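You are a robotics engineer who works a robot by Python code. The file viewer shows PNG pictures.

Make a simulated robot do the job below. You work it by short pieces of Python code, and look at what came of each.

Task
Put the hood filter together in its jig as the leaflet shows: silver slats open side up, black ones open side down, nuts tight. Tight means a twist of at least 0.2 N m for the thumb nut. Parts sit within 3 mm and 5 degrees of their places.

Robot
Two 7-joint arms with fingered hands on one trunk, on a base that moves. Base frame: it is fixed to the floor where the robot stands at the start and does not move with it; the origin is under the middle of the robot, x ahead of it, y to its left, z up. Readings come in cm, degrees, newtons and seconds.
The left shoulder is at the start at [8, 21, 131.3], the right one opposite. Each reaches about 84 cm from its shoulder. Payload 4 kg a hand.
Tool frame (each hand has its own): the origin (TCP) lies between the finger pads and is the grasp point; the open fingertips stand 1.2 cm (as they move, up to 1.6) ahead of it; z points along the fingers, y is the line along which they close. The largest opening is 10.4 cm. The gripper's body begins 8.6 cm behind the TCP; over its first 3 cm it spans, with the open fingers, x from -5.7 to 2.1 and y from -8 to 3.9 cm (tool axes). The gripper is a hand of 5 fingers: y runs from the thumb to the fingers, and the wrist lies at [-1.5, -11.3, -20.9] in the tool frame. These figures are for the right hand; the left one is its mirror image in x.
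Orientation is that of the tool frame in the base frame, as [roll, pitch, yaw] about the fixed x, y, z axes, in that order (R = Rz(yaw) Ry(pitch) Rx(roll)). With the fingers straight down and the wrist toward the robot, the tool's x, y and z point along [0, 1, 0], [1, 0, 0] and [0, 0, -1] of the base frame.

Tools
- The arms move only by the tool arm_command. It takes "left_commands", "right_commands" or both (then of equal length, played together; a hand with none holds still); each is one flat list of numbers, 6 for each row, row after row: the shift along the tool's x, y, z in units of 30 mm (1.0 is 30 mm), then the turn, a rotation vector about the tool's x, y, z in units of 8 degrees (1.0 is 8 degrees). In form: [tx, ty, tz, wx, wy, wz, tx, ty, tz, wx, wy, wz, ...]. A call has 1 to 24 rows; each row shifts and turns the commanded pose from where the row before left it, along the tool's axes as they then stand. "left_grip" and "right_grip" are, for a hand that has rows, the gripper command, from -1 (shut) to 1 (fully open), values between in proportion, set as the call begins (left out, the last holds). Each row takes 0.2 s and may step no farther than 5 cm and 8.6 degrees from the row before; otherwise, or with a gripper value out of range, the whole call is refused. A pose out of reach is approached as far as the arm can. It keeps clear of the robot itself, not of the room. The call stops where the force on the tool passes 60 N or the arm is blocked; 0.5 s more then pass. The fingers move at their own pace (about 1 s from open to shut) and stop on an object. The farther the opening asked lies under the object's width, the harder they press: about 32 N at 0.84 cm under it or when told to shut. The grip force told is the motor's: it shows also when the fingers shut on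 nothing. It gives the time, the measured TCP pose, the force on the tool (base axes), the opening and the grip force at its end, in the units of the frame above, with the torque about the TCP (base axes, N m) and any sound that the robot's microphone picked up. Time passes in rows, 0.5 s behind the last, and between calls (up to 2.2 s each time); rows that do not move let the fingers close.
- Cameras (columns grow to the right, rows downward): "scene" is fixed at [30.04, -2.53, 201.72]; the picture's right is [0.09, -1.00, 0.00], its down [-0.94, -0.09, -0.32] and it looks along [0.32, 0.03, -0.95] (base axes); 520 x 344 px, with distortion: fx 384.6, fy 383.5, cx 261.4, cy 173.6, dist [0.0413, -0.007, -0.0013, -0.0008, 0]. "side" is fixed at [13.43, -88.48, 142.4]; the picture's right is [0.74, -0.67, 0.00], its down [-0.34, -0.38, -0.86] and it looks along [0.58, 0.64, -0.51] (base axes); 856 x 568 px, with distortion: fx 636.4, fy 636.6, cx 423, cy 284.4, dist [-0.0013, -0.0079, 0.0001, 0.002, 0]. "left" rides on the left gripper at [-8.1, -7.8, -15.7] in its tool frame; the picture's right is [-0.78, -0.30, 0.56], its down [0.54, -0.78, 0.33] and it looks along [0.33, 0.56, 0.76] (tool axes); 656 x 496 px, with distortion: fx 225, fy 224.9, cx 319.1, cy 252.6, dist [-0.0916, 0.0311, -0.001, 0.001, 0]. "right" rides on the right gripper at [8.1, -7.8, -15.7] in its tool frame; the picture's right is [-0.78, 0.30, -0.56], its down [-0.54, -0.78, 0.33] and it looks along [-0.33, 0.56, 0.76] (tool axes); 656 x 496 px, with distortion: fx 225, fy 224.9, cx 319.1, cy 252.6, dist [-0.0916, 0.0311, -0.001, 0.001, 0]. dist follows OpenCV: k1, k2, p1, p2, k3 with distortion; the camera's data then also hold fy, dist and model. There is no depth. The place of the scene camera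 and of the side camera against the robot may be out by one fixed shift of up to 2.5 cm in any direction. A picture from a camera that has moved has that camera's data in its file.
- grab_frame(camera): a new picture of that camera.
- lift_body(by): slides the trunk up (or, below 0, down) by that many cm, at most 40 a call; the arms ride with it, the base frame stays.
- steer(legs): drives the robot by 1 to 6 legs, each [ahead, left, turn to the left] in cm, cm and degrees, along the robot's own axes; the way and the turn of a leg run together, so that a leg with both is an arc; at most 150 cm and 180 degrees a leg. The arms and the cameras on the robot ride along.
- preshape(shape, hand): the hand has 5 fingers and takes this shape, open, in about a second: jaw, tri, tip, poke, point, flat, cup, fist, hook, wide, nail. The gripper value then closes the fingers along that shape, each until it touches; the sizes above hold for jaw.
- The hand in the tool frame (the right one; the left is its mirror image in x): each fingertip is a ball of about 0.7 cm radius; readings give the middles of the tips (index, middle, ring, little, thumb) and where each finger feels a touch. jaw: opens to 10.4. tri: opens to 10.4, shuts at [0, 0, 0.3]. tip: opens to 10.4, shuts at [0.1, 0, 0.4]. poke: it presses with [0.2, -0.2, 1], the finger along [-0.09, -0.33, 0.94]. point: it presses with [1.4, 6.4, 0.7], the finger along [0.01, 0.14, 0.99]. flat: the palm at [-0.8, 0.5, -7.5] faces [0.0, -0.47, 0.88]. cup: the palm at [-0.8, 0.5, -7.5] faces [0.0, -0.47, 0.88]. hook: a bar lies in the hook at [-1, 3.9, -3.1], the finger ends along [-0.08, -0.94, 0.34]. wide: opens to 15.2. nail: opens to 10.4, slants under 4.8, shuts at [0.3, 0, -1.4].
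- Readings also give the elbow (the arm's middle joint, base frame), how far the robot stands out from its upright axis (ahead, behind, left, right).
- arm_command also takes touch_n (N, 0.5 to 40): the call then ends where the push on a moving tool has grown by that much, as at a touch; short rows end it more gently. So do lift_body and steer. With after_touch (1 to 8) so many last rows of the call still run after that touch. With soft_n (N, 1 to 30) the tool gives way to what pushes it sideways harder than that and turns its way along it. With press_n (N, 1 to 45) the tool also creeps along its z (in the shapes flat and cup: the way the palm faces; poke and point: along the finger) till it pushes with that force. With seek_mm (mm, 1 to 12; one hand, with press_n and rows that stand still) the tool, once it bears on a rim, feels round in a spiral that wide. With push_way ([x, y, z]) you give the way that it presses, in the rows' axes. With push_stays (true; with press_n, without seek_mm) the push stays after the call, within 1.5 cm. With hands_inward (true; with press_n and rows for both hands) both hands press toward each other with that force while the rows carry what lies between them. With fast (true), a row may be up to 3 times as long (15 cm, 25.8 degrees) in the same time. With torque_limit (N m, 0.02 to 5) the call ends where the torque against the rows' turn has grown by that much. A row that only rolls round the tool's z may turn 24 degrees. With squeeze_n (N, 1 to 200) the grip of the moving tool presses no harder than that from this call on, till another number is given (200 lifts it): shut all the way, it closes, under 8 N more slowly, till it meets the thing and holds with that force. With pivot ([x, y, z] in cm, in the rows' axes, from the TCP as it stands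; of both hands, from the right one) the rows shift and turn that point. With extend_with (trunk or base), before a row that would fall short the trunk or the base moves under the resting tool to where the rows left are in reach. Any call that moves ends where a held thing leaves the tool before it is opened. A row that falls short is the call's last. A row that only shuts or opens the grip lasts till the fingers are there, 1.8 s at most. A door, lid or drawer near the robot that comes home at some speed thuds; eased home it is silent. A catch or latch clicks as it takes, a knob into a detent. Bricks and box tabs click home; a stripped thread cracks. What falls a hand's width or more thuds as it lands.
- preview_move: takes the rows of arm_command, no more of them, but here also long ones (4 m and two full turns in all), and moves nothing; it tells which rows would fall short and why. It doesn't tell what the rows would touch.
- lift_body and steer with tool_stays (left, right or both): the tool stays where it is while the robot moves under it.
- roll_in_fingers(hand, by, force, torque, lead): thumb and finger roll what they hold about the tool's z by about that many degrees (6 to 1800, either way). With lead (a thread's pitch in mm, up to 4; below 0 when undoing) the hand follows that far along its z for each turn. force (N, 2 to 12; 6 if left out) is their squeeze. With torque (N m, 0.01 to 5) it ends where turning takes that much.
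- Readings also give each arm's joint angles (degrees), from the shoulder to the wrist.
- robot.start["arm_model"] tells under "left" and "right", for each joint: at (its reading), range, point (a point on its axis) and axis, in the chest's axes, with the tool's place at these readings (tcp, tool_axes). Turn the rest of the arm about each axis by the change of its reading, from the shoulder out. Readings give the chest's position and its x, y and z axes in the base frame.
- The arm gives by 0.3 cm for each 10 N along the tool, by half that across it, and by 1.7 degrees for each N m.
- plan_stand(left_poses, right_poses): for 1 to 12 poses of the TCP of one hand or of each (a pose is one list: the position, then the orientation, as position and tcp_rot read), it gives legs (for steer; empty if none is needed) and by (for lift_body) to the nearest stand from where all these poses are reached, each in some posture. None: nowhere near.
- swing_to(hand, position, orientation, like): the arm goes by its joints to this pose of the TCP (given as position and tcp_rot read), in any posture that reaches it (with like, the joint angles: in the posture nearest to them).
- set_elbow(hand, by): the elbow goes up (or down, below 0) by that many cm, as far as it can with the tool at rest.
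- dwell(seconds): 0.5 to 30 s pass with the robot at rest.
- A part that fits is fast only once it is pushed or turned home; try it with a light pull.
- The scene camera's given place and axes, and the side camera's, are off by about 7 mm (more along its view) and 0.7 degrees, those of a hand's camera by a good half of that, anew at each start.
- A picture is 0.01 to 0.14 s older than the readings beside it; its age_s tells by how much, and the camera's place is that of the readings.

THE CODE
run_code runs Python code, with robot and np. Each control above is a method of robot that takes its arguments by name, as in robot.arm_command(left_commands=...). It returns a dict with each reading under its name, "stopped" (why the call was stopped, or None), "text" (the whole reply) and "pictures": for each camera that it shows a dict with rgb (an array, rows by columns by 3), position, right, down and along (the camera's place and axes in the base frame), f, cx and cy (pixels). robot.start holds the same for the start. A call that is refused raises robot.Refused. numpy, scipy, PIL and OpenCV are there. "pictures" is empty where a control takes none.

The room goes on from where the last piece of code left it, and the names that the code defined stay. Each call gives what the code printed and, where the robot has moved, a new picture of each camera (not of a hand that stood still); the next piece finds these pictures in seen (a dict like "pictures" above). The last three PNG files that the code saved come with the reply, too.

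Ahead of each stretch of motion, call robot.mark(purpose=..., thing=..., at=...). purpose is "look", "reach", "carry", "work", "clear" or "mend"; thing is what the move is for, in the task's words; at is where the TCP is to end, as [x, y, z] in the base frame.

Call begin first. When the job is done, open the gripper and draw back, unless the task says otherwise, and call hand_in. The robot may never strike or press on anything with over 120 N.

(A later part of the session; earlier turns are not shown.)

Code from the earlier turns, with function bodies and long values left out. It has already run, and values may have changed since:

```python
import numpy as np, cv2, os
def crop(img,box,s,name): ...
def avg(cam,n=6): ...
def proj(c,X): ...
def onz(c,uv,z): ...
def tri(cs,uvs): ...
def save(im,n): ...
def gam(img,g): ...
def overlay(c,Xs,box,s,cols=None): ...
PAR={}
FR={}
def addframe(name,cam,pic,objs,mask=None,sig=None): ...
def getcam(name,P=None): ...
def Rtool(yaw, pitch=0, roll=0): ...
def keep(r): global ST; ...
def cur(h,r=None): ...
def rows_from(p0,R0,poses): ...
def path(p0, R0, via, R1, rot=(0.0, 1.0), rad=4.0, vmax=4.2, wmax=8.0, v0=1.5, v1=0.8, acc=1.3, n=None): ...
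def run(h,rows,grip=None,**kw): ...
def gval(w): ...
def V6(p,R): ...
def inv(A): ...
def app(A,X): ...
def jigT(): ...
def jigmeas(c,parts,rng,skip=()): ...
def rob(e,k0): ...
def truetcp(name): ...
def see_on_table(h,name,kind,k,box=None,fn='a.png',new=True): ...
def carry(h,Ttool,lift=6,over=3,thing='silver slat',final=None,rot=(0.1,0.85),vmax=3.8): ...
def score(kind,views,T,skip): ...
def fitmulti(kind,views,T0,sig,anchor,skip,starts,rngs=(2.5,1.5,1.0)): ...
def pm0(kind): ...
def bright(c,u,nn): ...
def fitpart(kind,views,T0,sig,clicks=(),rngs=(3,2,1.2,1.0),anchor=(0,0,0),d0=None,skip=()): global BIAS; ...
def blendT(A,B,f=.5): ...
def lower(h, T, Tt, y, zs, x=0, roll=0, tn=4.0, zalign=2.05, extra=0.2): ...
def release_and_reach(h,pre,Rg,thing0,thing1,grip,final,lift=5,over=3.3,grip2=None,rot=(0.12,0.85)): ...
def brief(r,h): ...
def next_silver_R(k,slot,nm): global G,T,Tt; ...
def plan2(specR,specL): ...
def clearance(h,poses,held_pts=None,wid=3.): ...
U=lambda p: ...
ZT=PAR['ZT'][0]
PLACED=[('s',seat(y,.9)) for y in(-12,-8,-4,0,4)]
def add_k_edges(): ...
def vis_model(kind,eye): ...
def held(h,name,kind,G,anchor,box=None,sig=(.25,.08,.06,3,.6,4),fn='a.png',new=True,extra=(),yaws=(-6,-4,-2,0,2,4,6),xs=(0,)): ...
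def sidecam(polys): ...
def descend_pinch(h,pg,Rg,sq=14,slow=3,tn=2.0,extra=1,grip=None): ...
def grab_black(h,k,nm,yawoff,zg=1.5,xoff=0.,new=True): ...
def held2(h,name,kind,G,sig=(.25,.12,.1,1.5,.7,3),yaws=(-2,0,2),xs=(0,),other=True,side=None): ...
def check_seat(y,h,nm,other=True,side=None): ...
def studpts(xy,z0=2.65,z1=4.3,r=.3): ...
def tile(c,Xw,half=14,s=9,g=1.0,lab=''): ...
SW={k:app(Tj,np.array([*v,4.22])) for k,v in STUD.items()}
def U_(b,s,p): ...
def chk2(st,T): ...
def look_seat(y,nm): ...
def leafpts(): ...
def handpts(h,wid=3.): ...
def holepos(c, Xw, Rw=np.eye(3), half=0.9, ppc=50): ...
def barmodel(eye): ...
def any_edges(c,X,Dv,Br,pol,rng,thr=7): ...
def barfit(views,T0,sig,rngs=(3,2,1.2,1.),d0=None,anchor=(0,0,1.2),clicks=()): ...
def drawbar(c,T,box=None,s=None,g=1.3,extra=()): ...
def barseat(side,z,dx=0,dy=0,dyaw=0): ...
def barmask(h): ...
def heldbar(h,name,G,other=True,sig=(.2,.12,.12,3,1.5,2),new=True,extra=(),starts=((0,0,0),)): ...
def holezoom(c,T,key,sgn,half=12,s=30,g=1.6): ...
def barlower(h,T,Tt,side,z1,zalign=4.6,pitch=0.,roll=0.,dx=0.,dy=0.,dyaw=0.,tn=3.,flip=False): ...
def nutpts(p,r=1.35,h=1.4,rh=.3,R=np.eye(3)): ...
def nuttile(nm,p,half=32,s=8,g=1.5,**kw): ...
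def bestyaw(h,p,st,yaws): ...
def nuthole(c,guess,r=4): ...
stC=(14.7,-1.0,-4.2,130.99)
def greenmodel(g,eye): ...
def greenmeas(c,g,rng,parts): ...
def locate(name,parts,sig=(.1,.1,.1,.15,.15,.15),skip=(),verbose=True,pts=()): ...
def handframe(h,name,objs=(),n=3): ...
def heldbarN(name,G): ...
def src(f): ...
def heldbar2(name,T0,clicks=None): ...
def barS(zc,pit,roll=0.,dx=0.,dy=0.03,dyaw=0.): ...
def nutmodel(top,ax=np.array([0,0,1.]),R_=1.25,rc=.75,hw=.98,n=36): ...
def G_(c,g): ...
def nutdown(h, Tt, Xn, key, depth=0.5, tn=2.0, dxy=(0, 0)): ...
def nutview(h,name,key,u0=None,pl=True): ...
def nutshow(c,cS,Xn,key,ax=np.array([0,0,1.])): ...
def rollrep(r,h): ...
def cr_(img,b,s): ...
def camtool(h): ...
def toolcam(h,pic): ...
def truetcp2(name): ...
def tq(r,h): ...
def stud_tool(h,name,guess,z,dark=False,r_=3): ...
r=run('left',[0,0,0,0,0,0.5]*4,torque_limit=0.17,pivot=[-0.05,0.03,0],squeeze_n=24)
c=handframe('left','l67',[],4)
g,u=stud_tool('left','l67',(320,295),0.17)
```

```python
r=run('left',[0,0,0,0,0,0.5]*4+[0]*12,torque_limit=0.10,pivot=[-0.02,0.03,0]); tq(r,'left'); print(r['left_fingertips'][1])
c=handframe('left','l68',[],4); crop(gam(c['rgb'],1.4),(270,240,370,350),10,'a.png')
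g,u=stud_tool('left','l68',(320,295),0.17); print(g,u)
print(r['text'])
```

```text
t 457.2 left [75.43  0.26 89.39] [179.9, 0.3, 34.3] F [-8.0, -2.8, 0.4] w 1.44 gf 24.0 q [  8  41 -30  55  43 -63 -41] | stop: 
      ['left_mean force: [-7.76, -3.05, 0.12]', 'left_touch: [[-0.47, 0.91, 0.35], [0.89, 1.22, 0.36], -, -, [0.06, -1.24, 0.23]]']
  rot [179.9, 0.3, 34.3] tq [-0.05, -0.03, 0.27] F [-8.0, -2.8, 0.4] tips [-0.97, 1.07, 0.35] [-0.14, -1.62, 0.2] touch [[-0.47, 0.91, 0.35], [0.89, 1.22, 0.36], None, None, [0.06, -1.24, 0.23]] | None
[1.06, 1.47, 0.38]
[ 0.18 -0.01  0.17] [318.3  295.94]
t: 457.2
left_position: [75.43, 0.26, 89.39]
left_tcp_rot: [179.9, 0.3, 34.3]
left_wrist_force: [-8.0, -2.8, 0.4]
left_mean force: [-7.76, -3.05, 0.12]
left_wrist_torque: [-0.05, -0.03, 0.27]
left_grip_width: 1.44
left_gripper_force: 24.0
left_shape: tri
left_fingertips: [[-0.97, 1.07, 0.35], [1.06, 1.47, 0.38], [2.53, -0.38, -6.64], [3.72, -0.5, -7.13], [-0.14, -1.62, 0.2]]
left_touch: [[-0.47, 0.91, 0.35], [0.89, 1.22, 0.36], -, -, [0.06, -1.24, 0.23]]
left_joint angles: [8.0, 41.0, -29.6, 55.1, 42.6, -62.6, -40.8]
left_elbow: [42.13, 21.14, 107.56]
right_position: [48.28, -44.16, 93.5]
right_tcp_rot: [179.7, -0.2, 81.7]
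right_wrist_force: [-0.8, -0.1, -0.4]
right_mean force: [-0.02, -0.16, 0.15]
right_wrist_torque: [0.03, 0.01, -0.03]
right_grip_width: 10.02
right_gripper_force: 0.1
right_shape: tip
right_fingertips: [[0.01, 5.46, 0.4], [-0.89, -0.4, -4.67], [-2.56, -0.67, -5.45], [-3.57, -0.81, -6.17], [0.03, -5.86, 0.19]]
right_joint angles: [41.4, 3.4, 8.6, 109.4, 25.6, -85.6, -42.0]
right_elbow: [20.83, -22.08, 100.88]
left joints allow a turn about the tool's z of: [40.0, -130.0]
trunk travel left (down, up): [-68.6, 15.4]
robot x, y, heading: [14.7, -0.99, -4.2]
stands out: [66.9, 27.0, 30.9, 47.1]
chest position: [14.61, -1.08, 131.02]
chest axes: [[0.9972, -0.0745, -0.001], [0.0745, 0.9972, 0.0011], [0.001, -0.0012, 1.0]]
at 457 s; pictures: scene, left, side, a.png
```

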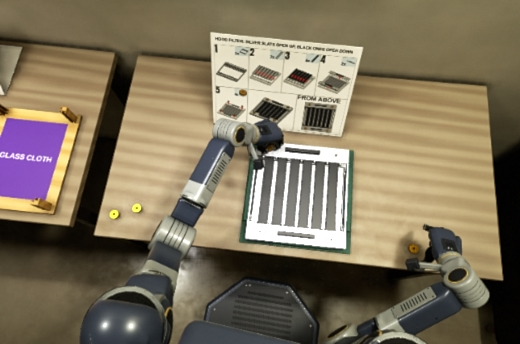

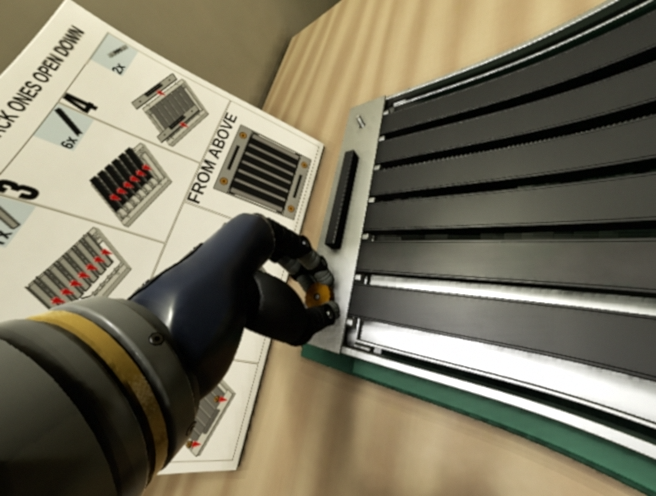

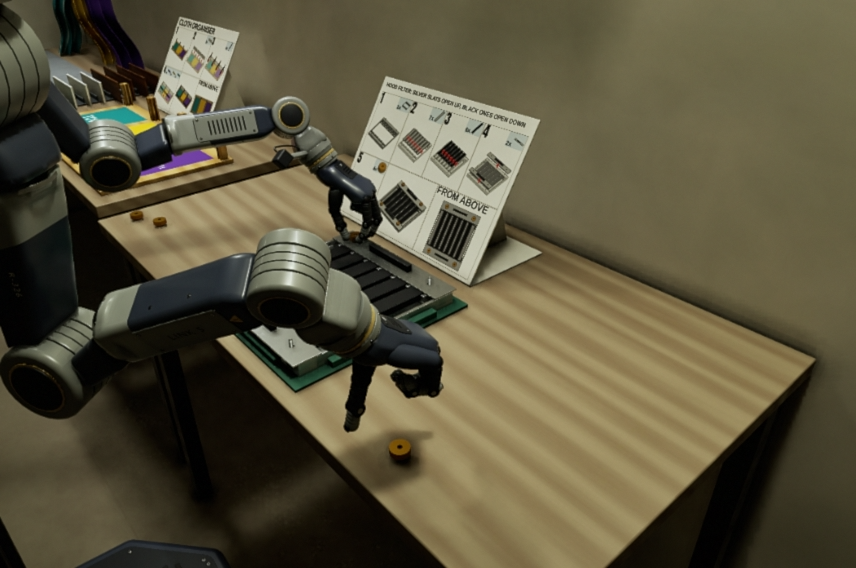

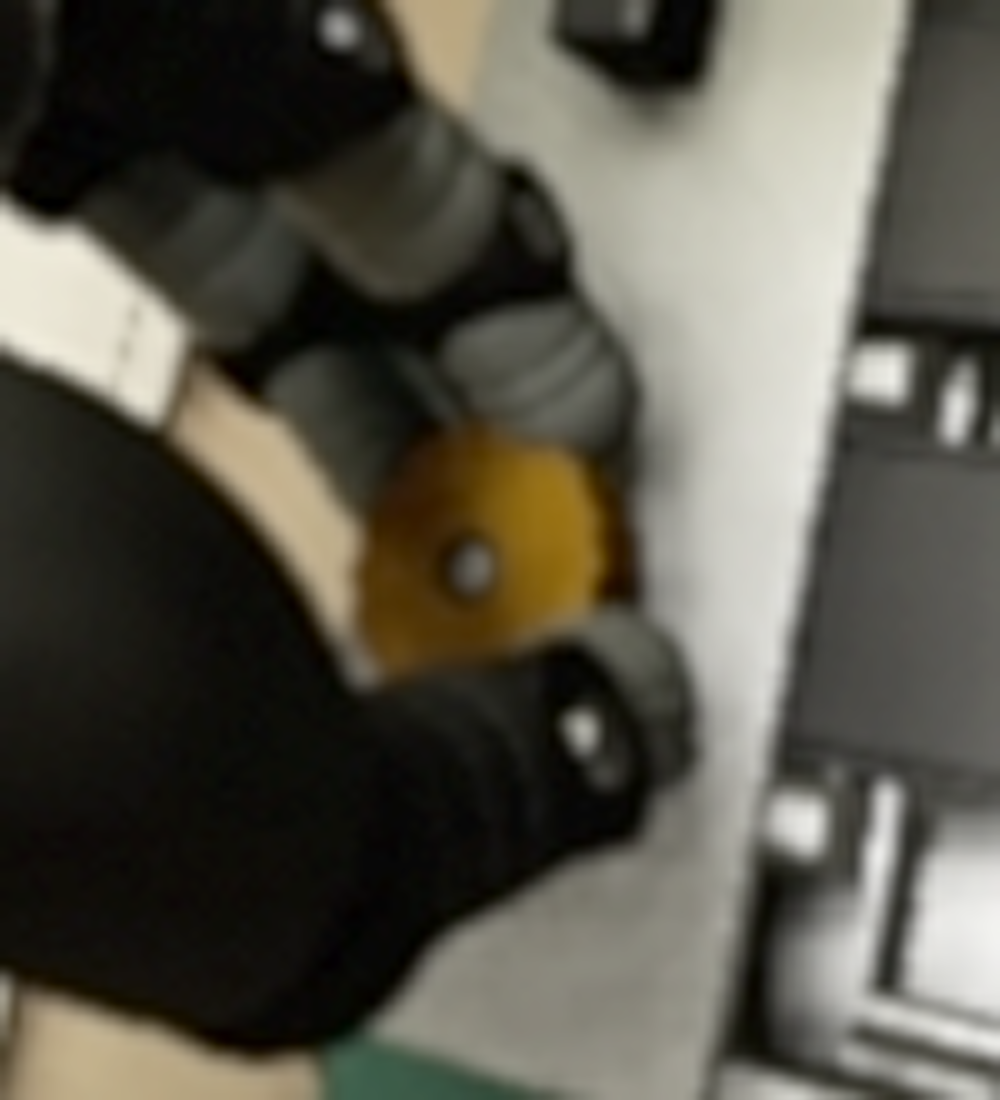

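```python
handframe('right','r69',[],6); cR=locate('r69',PLACED); TtR=truetcp2('r69'); print(V6(*TtR),cur('right')[0])
sp=avg('side',8); addframe('s69','side',sp,[]); FR['s69']['mask']=FR['side49']['mask']; PAR['e_s69']=PAR['e_side49']; cS=getcam('s69')
sc_=avg('scene',8); addframe('c69','scene',sc_,[]); cC=getcam('c69')
n0=np.array([48.39,-44.11,ZT+1.27])
uR=nuthole(cR,n0,3); uS=nuthole(cS,n0,3); print(uR,uS,proj(cR,n0),proj(cS,n0))
X0=tri([cR,cS],[uR,uS]); print('n0',X0,X0[2]-ZT,onz(cR,uR,ZT+1.27),onz(cS,uS,ZT+1.27))
ims=[]
for nm,g in(('n1',[53.5,39.0]),('n2',[51.06,45.3])):
    X=np.r_[g,ZT+1.27]; uC=nuthole(cC,X,2); print(nm,onz(cC,uC,ZT+1.27))
    ims+=[tile(cC,nutmodel(X),10,20,1.3),tile(cS,nutmodel(X),10,20,1.3)]
save(np.hstack(ims),'a.png'); save(np.hstack([tile(cR,nutmodel(X0),20,15,1.4),tile(cS,nutmodel(X0),20,15,1.4)]),'b.png')
for p_,nm in(([53.5,39.0,86.4],'n1'),([51.06,45.3,86.4],'n2')): print(nm,bestyaw('left',np.array(p_),stC,[30,45,60,75,90,105]))
```

```text
locate r69 [-0.01  0.15  0.09 -0.06  0.02 -0.11] n 60 52 med 0.19 0.2
[ 48.25 -44.32  93.45 179.78  -0.07  81.93] [ 48.28 -44.16  93.5 ]
[284.14 303.76] [399.31 446.4 ] [283.24 303.76] [399.48 446.6 ]
n0 [ 48.36 -44.16  86.37] 1.3816020268357505 [ 48.43 -44.21  86.26] [ 48.4  -44.07  86.26]
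n1 [53.58 39.03 86.26]
n2 [51.2  45.5  86.26]
n1 [(15, 30), (20, 45), (23, 60), (31, 75), (40, 90), (45, 105)]
n2 [(15, 30), (18, 45), (19, 60), (26, 75), (34, 90), (43, 105)]
at 457 s; pictures: a.png, b.png
```

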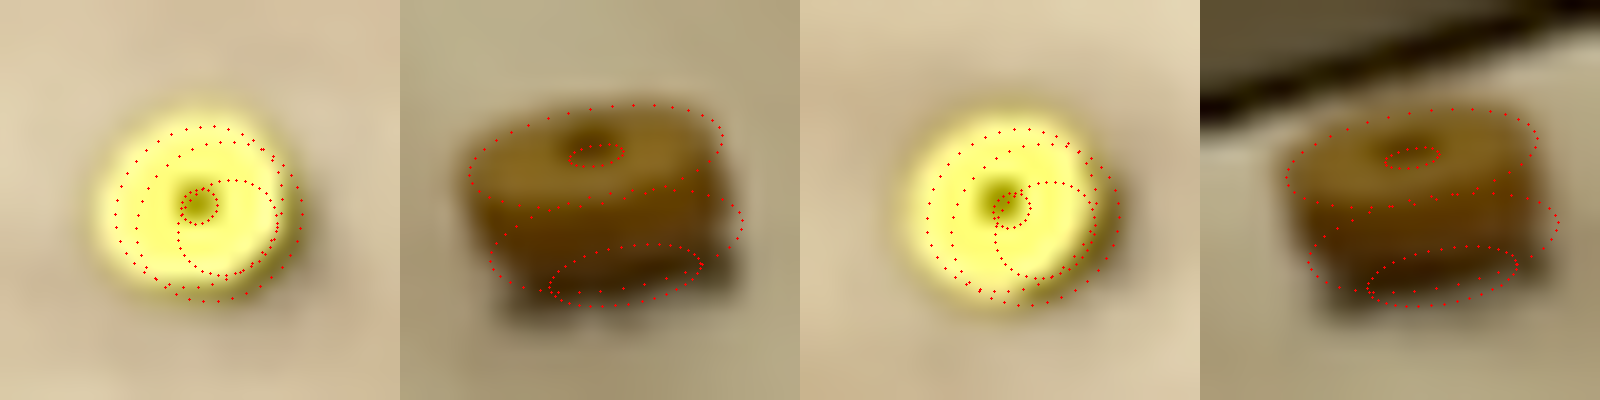

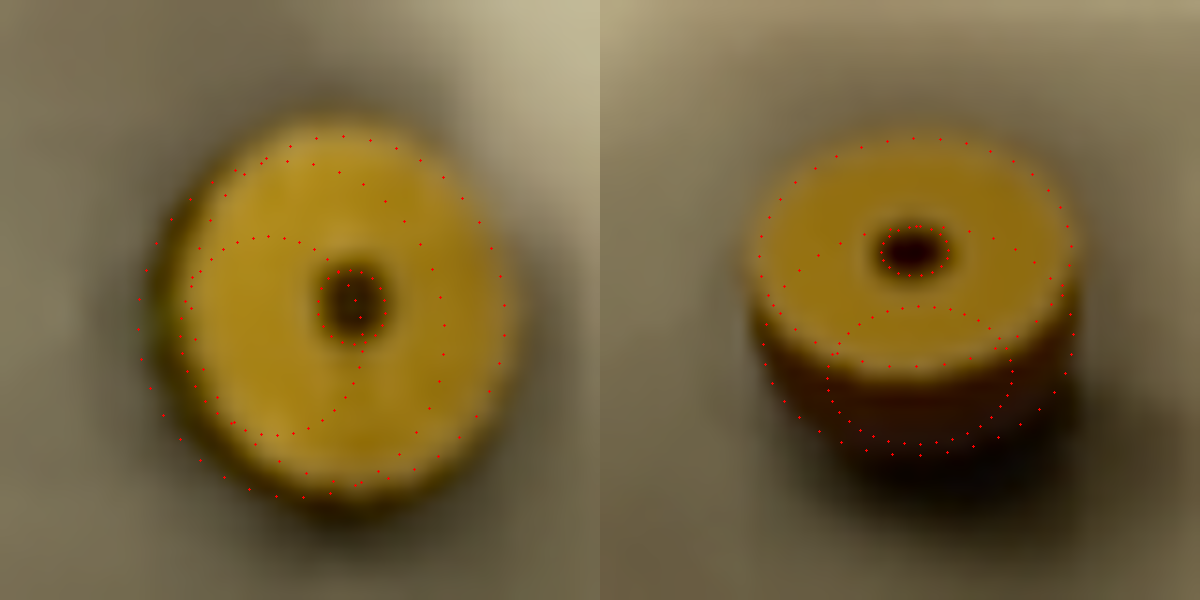

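```python
robot.mark(purpose='clear',thing='thumb nut',at=[75,1,94])
r=run('left',[0]*6,gval(3.9))
RR=Rtool(82); GN={'right':np.array([0.02,-0.2,0.]),'left':np.array([-0.05,-0.2,0.])}
pR=X0-RR@GN['right']+[0,0,2.0]
q0,_=cur('left'); RL=Rtool(85); pL=np.array([53.55,39.03,ZT+7.5])
posesL=path(*cur('left'),[q0+[0,0,5.5],pL+[2,-4,2.5],pL],RL,rot=(.1,.95),rad=[3,4],v0=.8)
posesR=path(*TtR,[pR],RR,n=len(posesL),v0=.3,v1=.2,vmax=1.)
print(len(posesL),clearance('left',posesL))
robot.mark(purpose='reach',thing='thumb nut',at=pL.round(1).tolist())
r=keep(robot.arm_command(left_commands=rows_from(*cur('left'),posesL),right_commands=rows_from(*TtR,posesR),right_grip=gval(3.9))); brief(r,'right'); brief(r,'left')
r=keep(robot.preshape(shape='tip',hand='left')); brief(r,'left')
handframe('right','r70',[],6); handframe('left','l70',[],6)
cR=locate('r70',PLACED); TtR=truetcp2('r70'); print(V6(*TtR),pR)
uR=nuthole(cR,X0,4); print(onz(cR,uR,86.37),X0, 'tool',app(inv(TtR),onz(cR,uR,86.37)))
sp=avg('side',6); crop(gam(sp['rgb'],1.3),(230,200,480,400),5,'a.png')
```

```text
t 459.9 left [75.37  0.04 89.41] [179.7, 0.6, 34.9] F [0.3, -0.2, 1.0] w 4.01 gf 0.0 q [  8  40 -30  56  42 -63 -40] | stop: 
      ['left_mean force: [-1.93, -0.71, -0.26]']
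14 5.5
t 463.7 right [ 48.72 -44.04  88.45] [179.7, -0.1, 81.8] F [0.3, 0.1, -0.1] w 3.56 gf 0.1 q [ 41   0   8 102  26 -76 -46] | stop: 
t 463.7 left [54.47 39.7  92.79] [179.7, -0.2, 84.1] F [-0.3, 0.1, 0.4] w 4.01 gf 0.0 q [ 57   8  -3 102  31 -88 -51] | stop: 
t 464.6 left [54.47 39.7  92.79] [179.7, -0.2, 84.1] F [0.2, -0.8, 0.4] w 9.72 gf 0.1 q [ 57   8  -3 102  31 -88 -51] | stop: 
locate r70 [-0.05  0.04 -0.04 -0.03 -0.06 -0.05] n 8 5 med 0.07 0.28
[ 48.56 -43.87  88.48 179.9   -0.12  81.87] [ 48.56 -44.2   88.37]
[ 48.36 -43.88  86.37] [ 48.36 -44.16  86.37] tool [-0.04 -0.21  2.11]
at 466 s; pictures: scene, right, left, side, a.png
```

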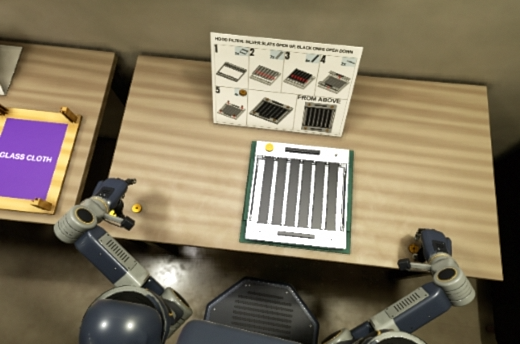

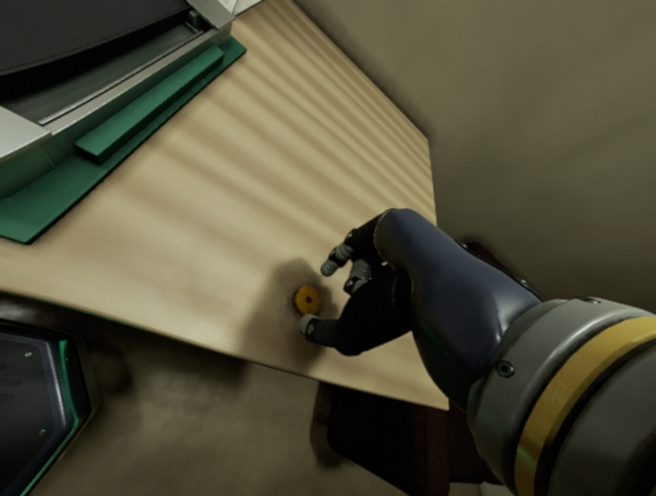

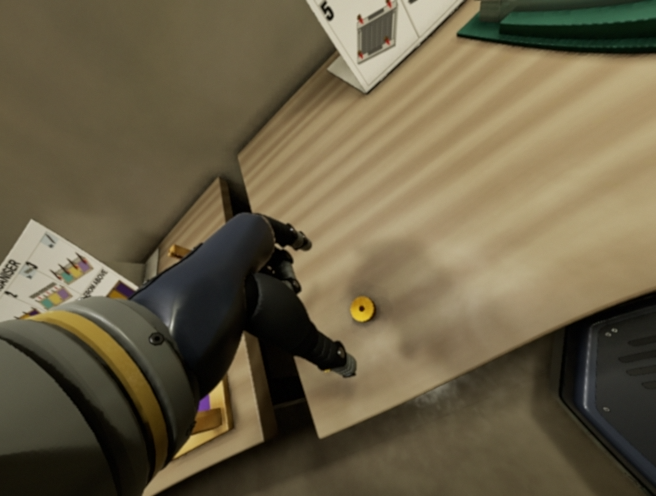

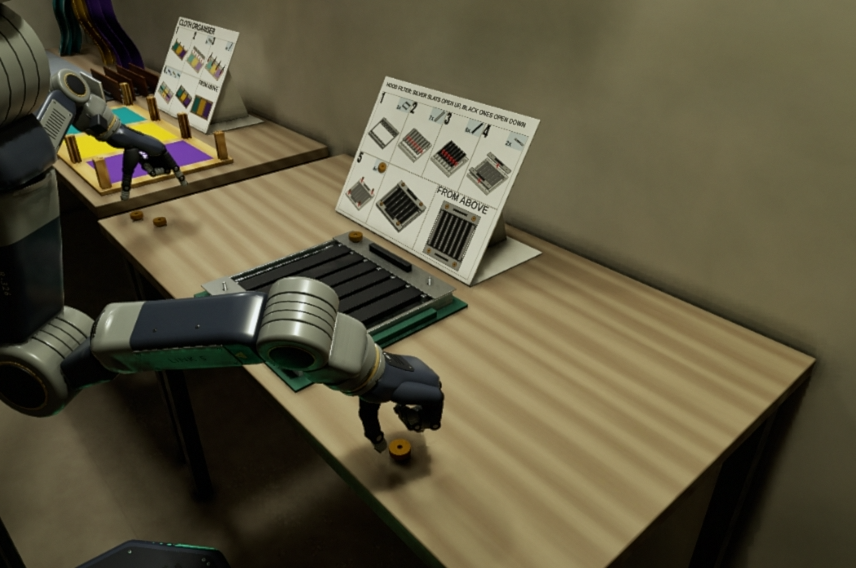

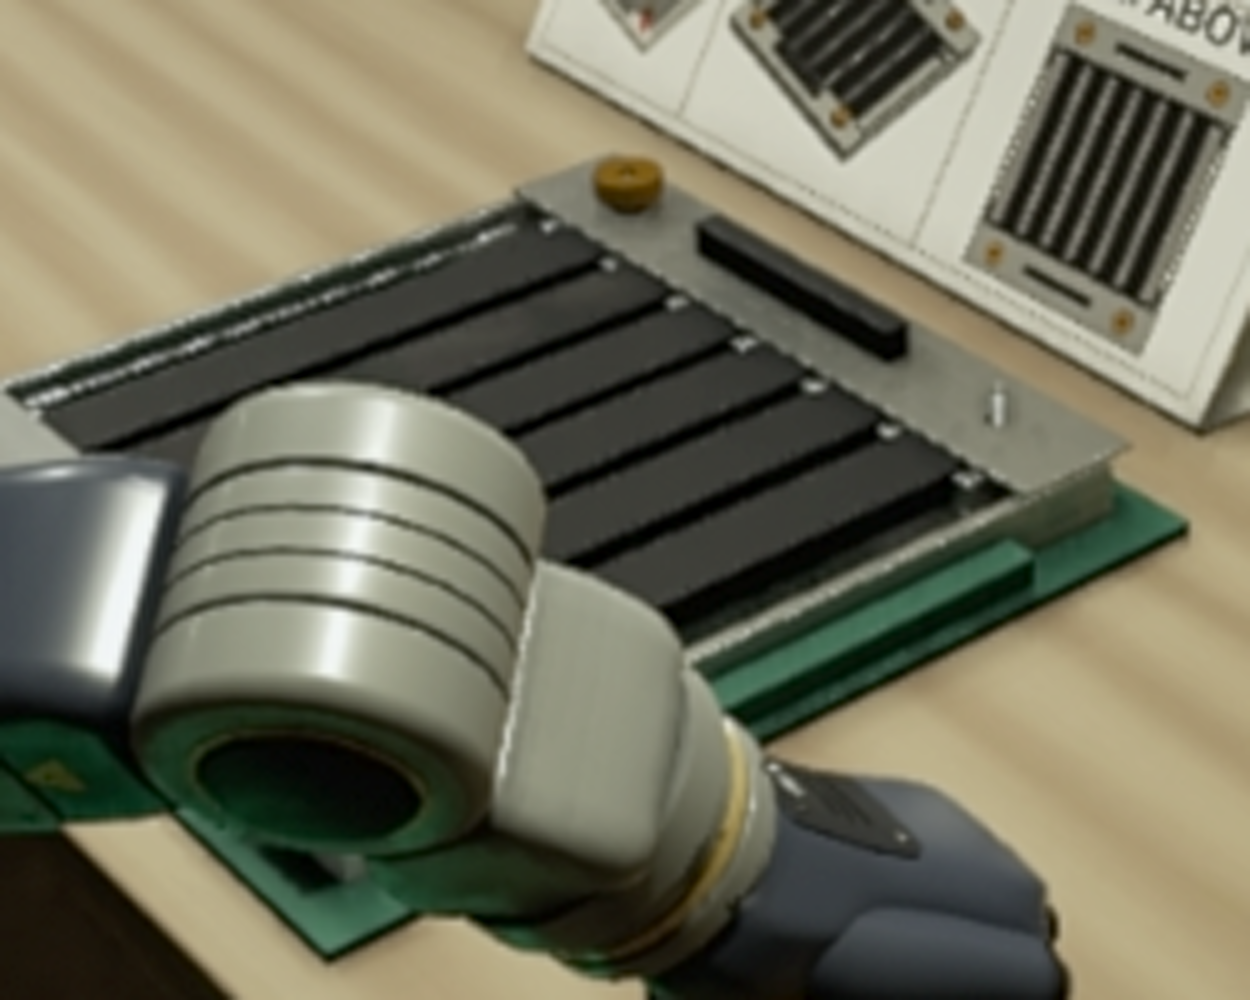

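```python
TtL=truetcp2('l70'); cL=getcam('l70'); uL=nuthole(cL,[53.55,39.03,86.37],3); X1=onz(cL,uL,86.37); print(V6(*TtL),X1)
XR=onz(cR,uR,86.37)
RR=Rtool(82); pR=XR-RR@GN['right']+[0,0,0.0]
RL=Rtool(85); pL=X1-RL@GN['left']+[0,0,2.0]
fs=[.12,.3,.5,.68,.82,.91,.96,1.]
def desc(T0_,p1,R1,fs,k=2.):
    return [(np.r_[T0_[0][:2]+(p1-T0_[0])[:2]*min(1,f*k),T0_[0][2]+(p1-T0_[0])[2]*f],blendT(T0_,(p1,R1),min(1,k*f))[1]) for f in fs]
robot.mark(purpose='reach',thing='thumb nut',at=pR.round(1).tolist())
r=keep(robot.arm_command(right_commands=rows_from(*TtR,desc(TtR,pR,RR,fs)),left_commands=rows_from(*TtL,desc(TtL,pL,RL,[.08,.2,.36,.54,.7,.84,.94,1.],1.3)),left_grip=gval(3.9),touch_n=3)); brief(r,'right'); brief(r,'left')
if r['right_position'][2]<86.62:
    r=run('right',[0]*6,-1,squeeze_n=7); print(r['right_fingertips'])
handframe('right','r71',[],6); handframe('left','l71',[],6)
crop(gam(FR['r71']['pic']['rgb'],1.5),(280,250,390,350),8,'a.png'); crop(gam(FR['l71']['pic']['rgb'],1.4),(270,250,380,350),8,'b.png')
```

```text
[ 54.41  39.76  92.76 179.62  -0.16  84.08] [53.57 38.89 86.37]
t 467.9 right [ 48.7  -44.07  86.34] [-179.5, -0.1, 81.9] F [-0.3, 0.0, -0.8] w 3.56 gf 0.0 q [ 40  -1   8  99  26 -72 -47] | stop: 
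t 467.9 left [53.99 38.83 88.26] [-179.6, -0.1, 85.1] F [-0.2, 0.2, 0.7] w 3.81 gf 0.1 q [ 56   3  -3  99  30 -80 -54] | stop: 
t 469.0 right [ 48.7  -44.08  86.34] [-179.5, -0.1, 81.9] F [0.8, -0.4, -1.2] w 1.91 gf 6.8 q [ 40  -1   8  99  26 -72 -47] | stop: 
      ['right_mean force: [0.33, 0.04, 0.18]', 'right_touch: [[-0.06, 1.15, 0.4], -, -, -, [0.06, -1.44, 0.26]]']
[[0.01, 1.57, 0.37], [-0.93, -0.41, -4.83], [-2.45, -0.65, -5.72], [-3.59, -0.85, -6.42], [0.07, -1.93, 0.31]]
at 469 s; pictures: scene, right, left, side, a.png, b.png
```

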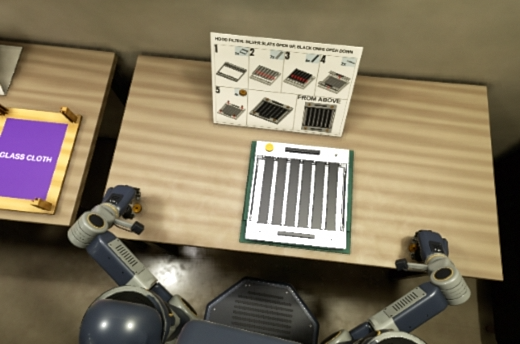

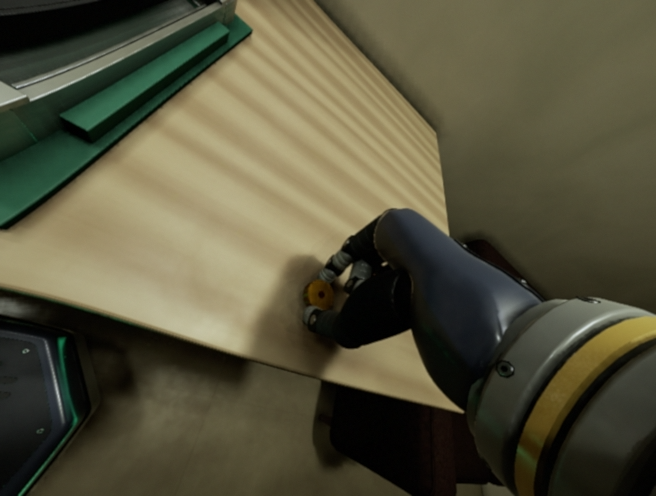

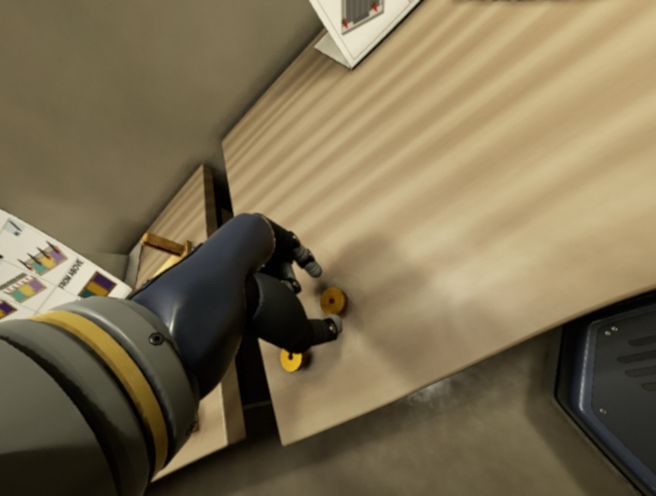

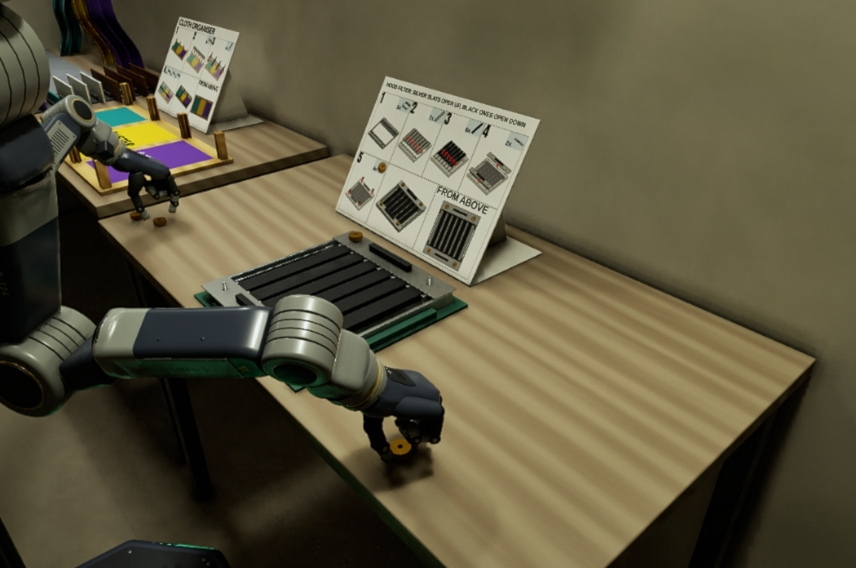

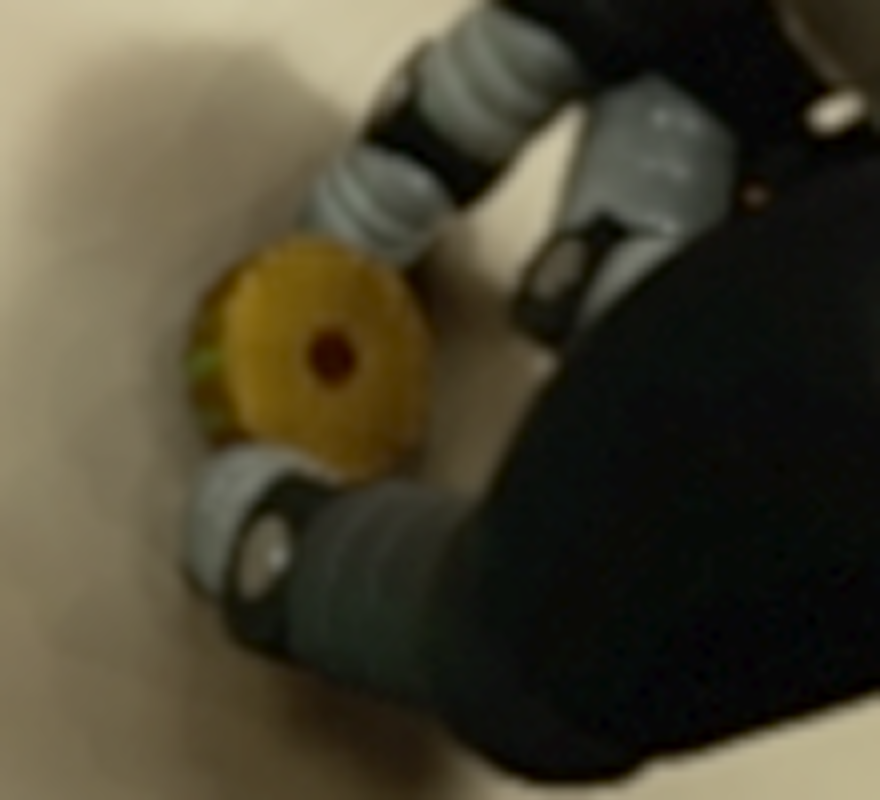

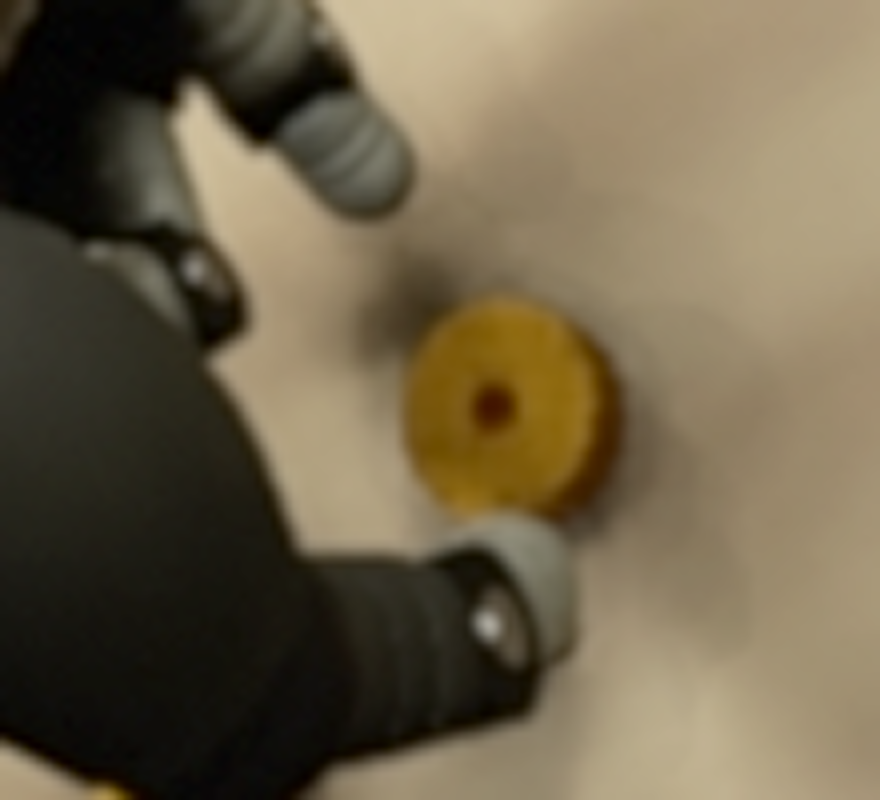

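```python
gR,u=stud_tool('right','r71',(321,294),0.0,True,5); print('right in hand',gR,u)
TtL=truetcp2('l71'); zt=0.5*(TtL[0][2]+cur('left')[0][2])-86.37+0.03
gL,u=stud_tool('left','l71',(331,300),zt,True,4); print('left',gL,u,TtL[0])
Tc=cur('left'); XL=app(Tc,gL); RL=Rtool(85); pL=XL-RL@GN['left']
robot.mark(purpose='reach',thing='thumb nut',at=pL.round(1).tolist())
r=run('left',rows_from(*Tc,desc(Tc,pL,RL,fs)),touch_n=3)
if r['left_position'][2]<86.62:
    r=run('left',[0]*6,-1,squeeze_n=7); print(r['left_fingertips'])
handframe('left','l72',[],6); gL,u=stud_tool('left','l72',(320,296),0.05,True,5); print('left in hand',gL,u)
crop(gam(FR['l72']['pic']['rgb'],1.4),(270,250,380,350),8,'b.png')
```

```text
right in hand [ 0.02 -0.14  0.  ] [321.14 294.23]
left [-0.04 -0.24  1.89] [331.12 300.49] [53.77 38.98 88.21]
t 470.9 left [53.7  38.8  86.27] [179.9, -0.1, 85.2] F [-0.6, 0.8, 0.2] w 3.81 gf 0.3 q [ 57   2  -2  96  31 -76 -56] | stop: 
t 472.4 left [53.71 38.8  86.28] [179.8, -0.2, 85.2] F [-0.9, 0.5, -0.4] w 2.35 gf 4.7 q [ 57   2  -2  96  31 -76 -56] | stop: 
      ['left_mean force: [-0.11, -0.23, 0.03]', 'left_touch: [[0.05, 1.42, 0.46], -, -, -, [0.07, -1.07, 0.3]]']
[[0.06, 1.87, 0.4], [0.98, -0.39, -5.16], [2.48, -0.65, -6.03], [3.62, -0.72, -6.7], [0.03, -1.7, 0.32]]
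left in hand [0.16 0.2  0.05] [317.07 293.52]
at 472 s; pictures: scene, left, side, b.png
```

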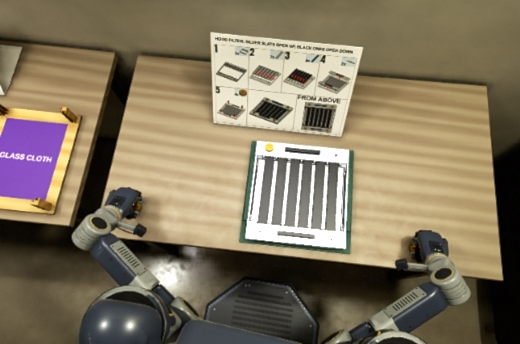

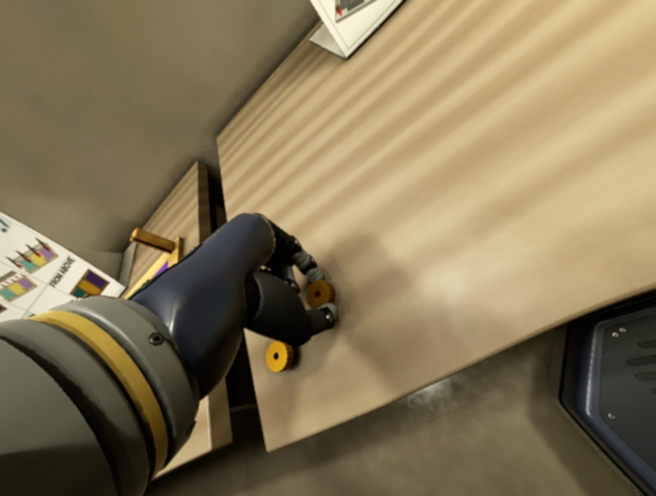

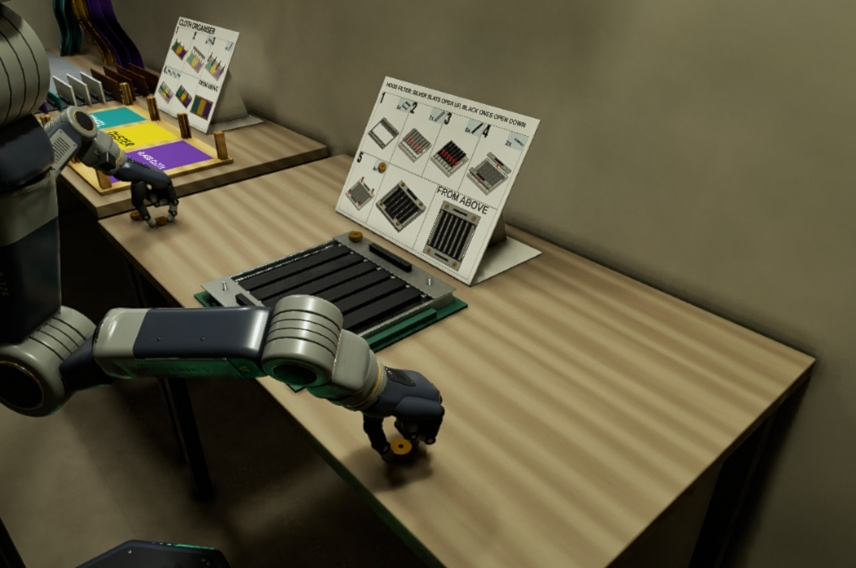

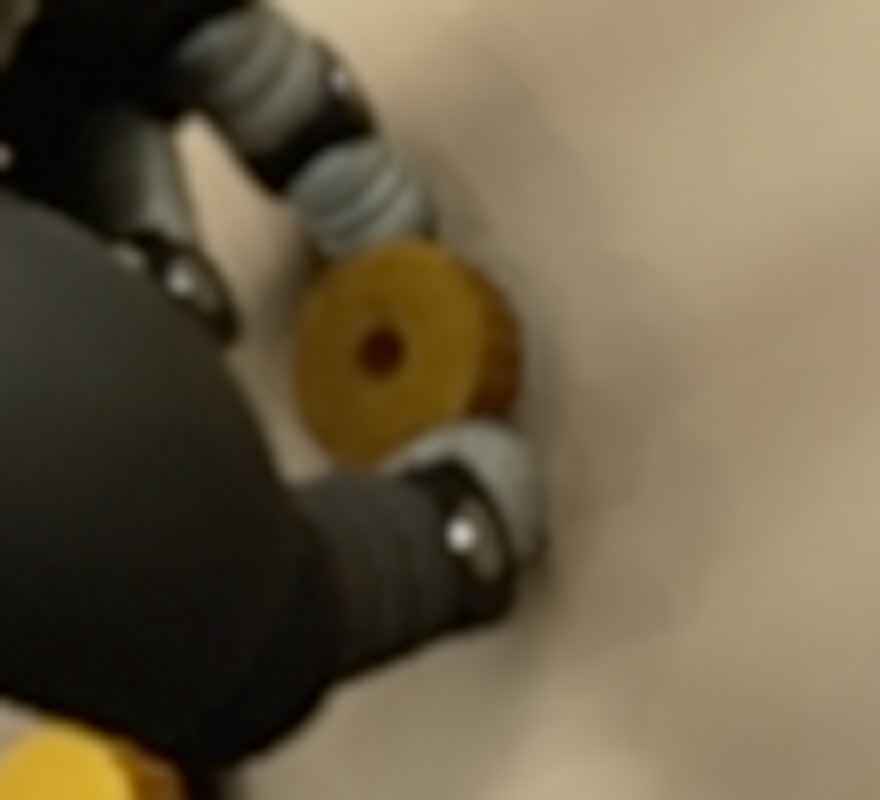

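```python
GH={'right':np.array([0.02,-0.14,0.0]),'left':np.array([0.1,0.15,-0.03])}
RR=Rtool(112); RL=Rtool(45)
pR=SW['FR']+[0.05,-0.15,2.0+1.38]-RR@GH['right']; pL=SW['NL']+[0,0,2.0+1.38]-RL@GH['left']
p0,_=cur('right'); q0,_=cur('left')
specR=([p0+[0,0,7.5],pR+[-2,-2,2.5],pR],RR,dict(rot=(.15,.92),rad=[5,2.5],v0=.6,v1=.5))
specL=([q0+[0,0,7.5],pL+[0,3,2.5],pL],RL,dict(rot=(.15,.92),rad=[5,2.5],v0=.6,v1=.5))
cmd=plan2(specR,specL); print(len(cmd['left_commands'])//6)
pv=robot.preview_move(**cmd); print(pv['text'][:400])
robot.mark(purpose='carry',thing='thumb nut',at=pR.round(1).tolist())
r=keep(robot.arm_command(**cmd)); brief(r,'right'); brief(r,'left'); print(pR,pL)
def bothview(n):
    handframe('right','r%d'%n,[],8); handframe('left','l%d'%n,[],8)
    cR=locate('r%d'%n,PLACED); cL=locate('l%d'%n,PLACED)
    sp=avg('side',8); nm='s%d'%n; addframe(nm,'side',sp,[]); FR[nm]['mask']=FR['side49']['mask']; PAR['e_'+nm]=PAR['e_side49']
    return cR,cL,getcam(nm),truetcp2('r%d'%n),truetcp2('l%d'%n)
cR,cL,cS,TtR,TtL=bothview(73); print(V6(*TtR),V6(*TtL))
def nutshow2(cams,Xn,Xs,size=600,g=1.6,span=4.8):
    t=np.linspace(0,2*np.pi,16,endpoint=False); C=np.c_[np.cos(t),np.sin(t),0*t]*.25
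    sm=np.vstack([C+Xs,C+Xs-[0,0,1.2]]); ims=[]; bx=[]
    for cc in cams:
        mid=(Xn+Xs-[0,0,1.2])/2; u=proj(cc,mid).round().astype(int)
        ppc=np.linalg.norm(proj(cc,mid+cc['R'][:,0]*.1)-proj(cc,mid))*10; half=int(span*ppc*.6)+1; s=size//(2*half)
        box=(int(u[0]-half),int(u[1]-half),int(u[0]+half),int(u[1]+half)); out=np.zeros((size,size,3),np.uint8); bx.append((box,s))
        if box[0]>=0 and box[1]>=0 and box[2]<=cc['rgb'].shape[1] and box[3]<=cc['rgb'].shape[0]:
            im=overlay(G_(cc,g),[],box,s)
            for X,col in((nutmodel(Xn,R_=1.27,n=24),(255,0,0)),(sm,(0,255,0))):
                for q in (proj(cc,X)-box[:2]+.5)*s-.5: cv2.circle(im,(int(round(q[0])),int(round(q[1]))),1,col,-1)
            out[:im.shape[0],:im.shape[1]]=im
        ims.append(out)
    print(bx); return np.hstack(ims),bx
im,bxR=nutshow2([cR,cS,cL],app(TtR,GH['right']),SW['FR'],640); save(im,'a.png')
im,bxL=nutshow2([cL,cS],app(TtL,GH['left']),SW['NL'],800); save(im,'b.png')
```

```text
13
every row is in reach
left fingertips at the last pose, as now bent (base frame): [[50.2, 0.1, 92.3], [49.3, 2.3, 97.9], [50.1, 3.7, 98.7], [50.9, 4.5, 99.3], [47.6, 2.6, 92.4]]
right fingertips at the last pose, as now bent (base frame): [[76.7, -19.9, 92.3], [75.2, -21.5, 98.6], [75.6, -23.1, 99.2], [75.9, -24.2, 99.7], [73.4, -21.3, 92.4]]
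t 476.1 right [ 75.08 -20.75  92.68] [179.8, 0.3, 112.1] F [0.4, 0.1, 0.0] w 1.9 gf 7.2 q [  8  34 -12  69  21 -68 -24] | stop: 
      ['right_touch: [[0.03, 1.21, 0.37], -, -, -, [0.14, -1.27, 0.31]]']
t 476.1 left [48.81  1.62 92.62] [179.9, -0.1, 44.7] F [0.4, -0.5, -0.8] w 2.28 gf 2.9 q [ 29 -18 -42 121   8 -75 -33] | stop: 
      ['left_touch: [[0.15, 1.38, 0.38], -, -, -, [0.08, -1.05, 0.29]]']
[ 75.31 -20.7   92.59] [48.91  1.3  92.56]
locate r73 [-0.05  0.05  0.08 -0.04  0.02 -0.03] n 52 20 med 0.07 0.1
locate l73 [ 0.02  0.07 -0.02 -0.09  0.08  0.08] n 50 57 med 0.06 0.1
[ 75.01 -20.76  92.6  179.84   0.31 112.09] [ 48.75   1.64  92.62 179.96  -0.13  44.73]
[((275, 265, 339, 329), 10), ((411, 254, 447, 290), 17), ((245, 128, 277, 160), 20)]
[((301, 266, 361, 326), 13), ((203, 258, 239, 294), 22)]
at 476 s; pictures: scene, right, left, side, a.png, b.png
```

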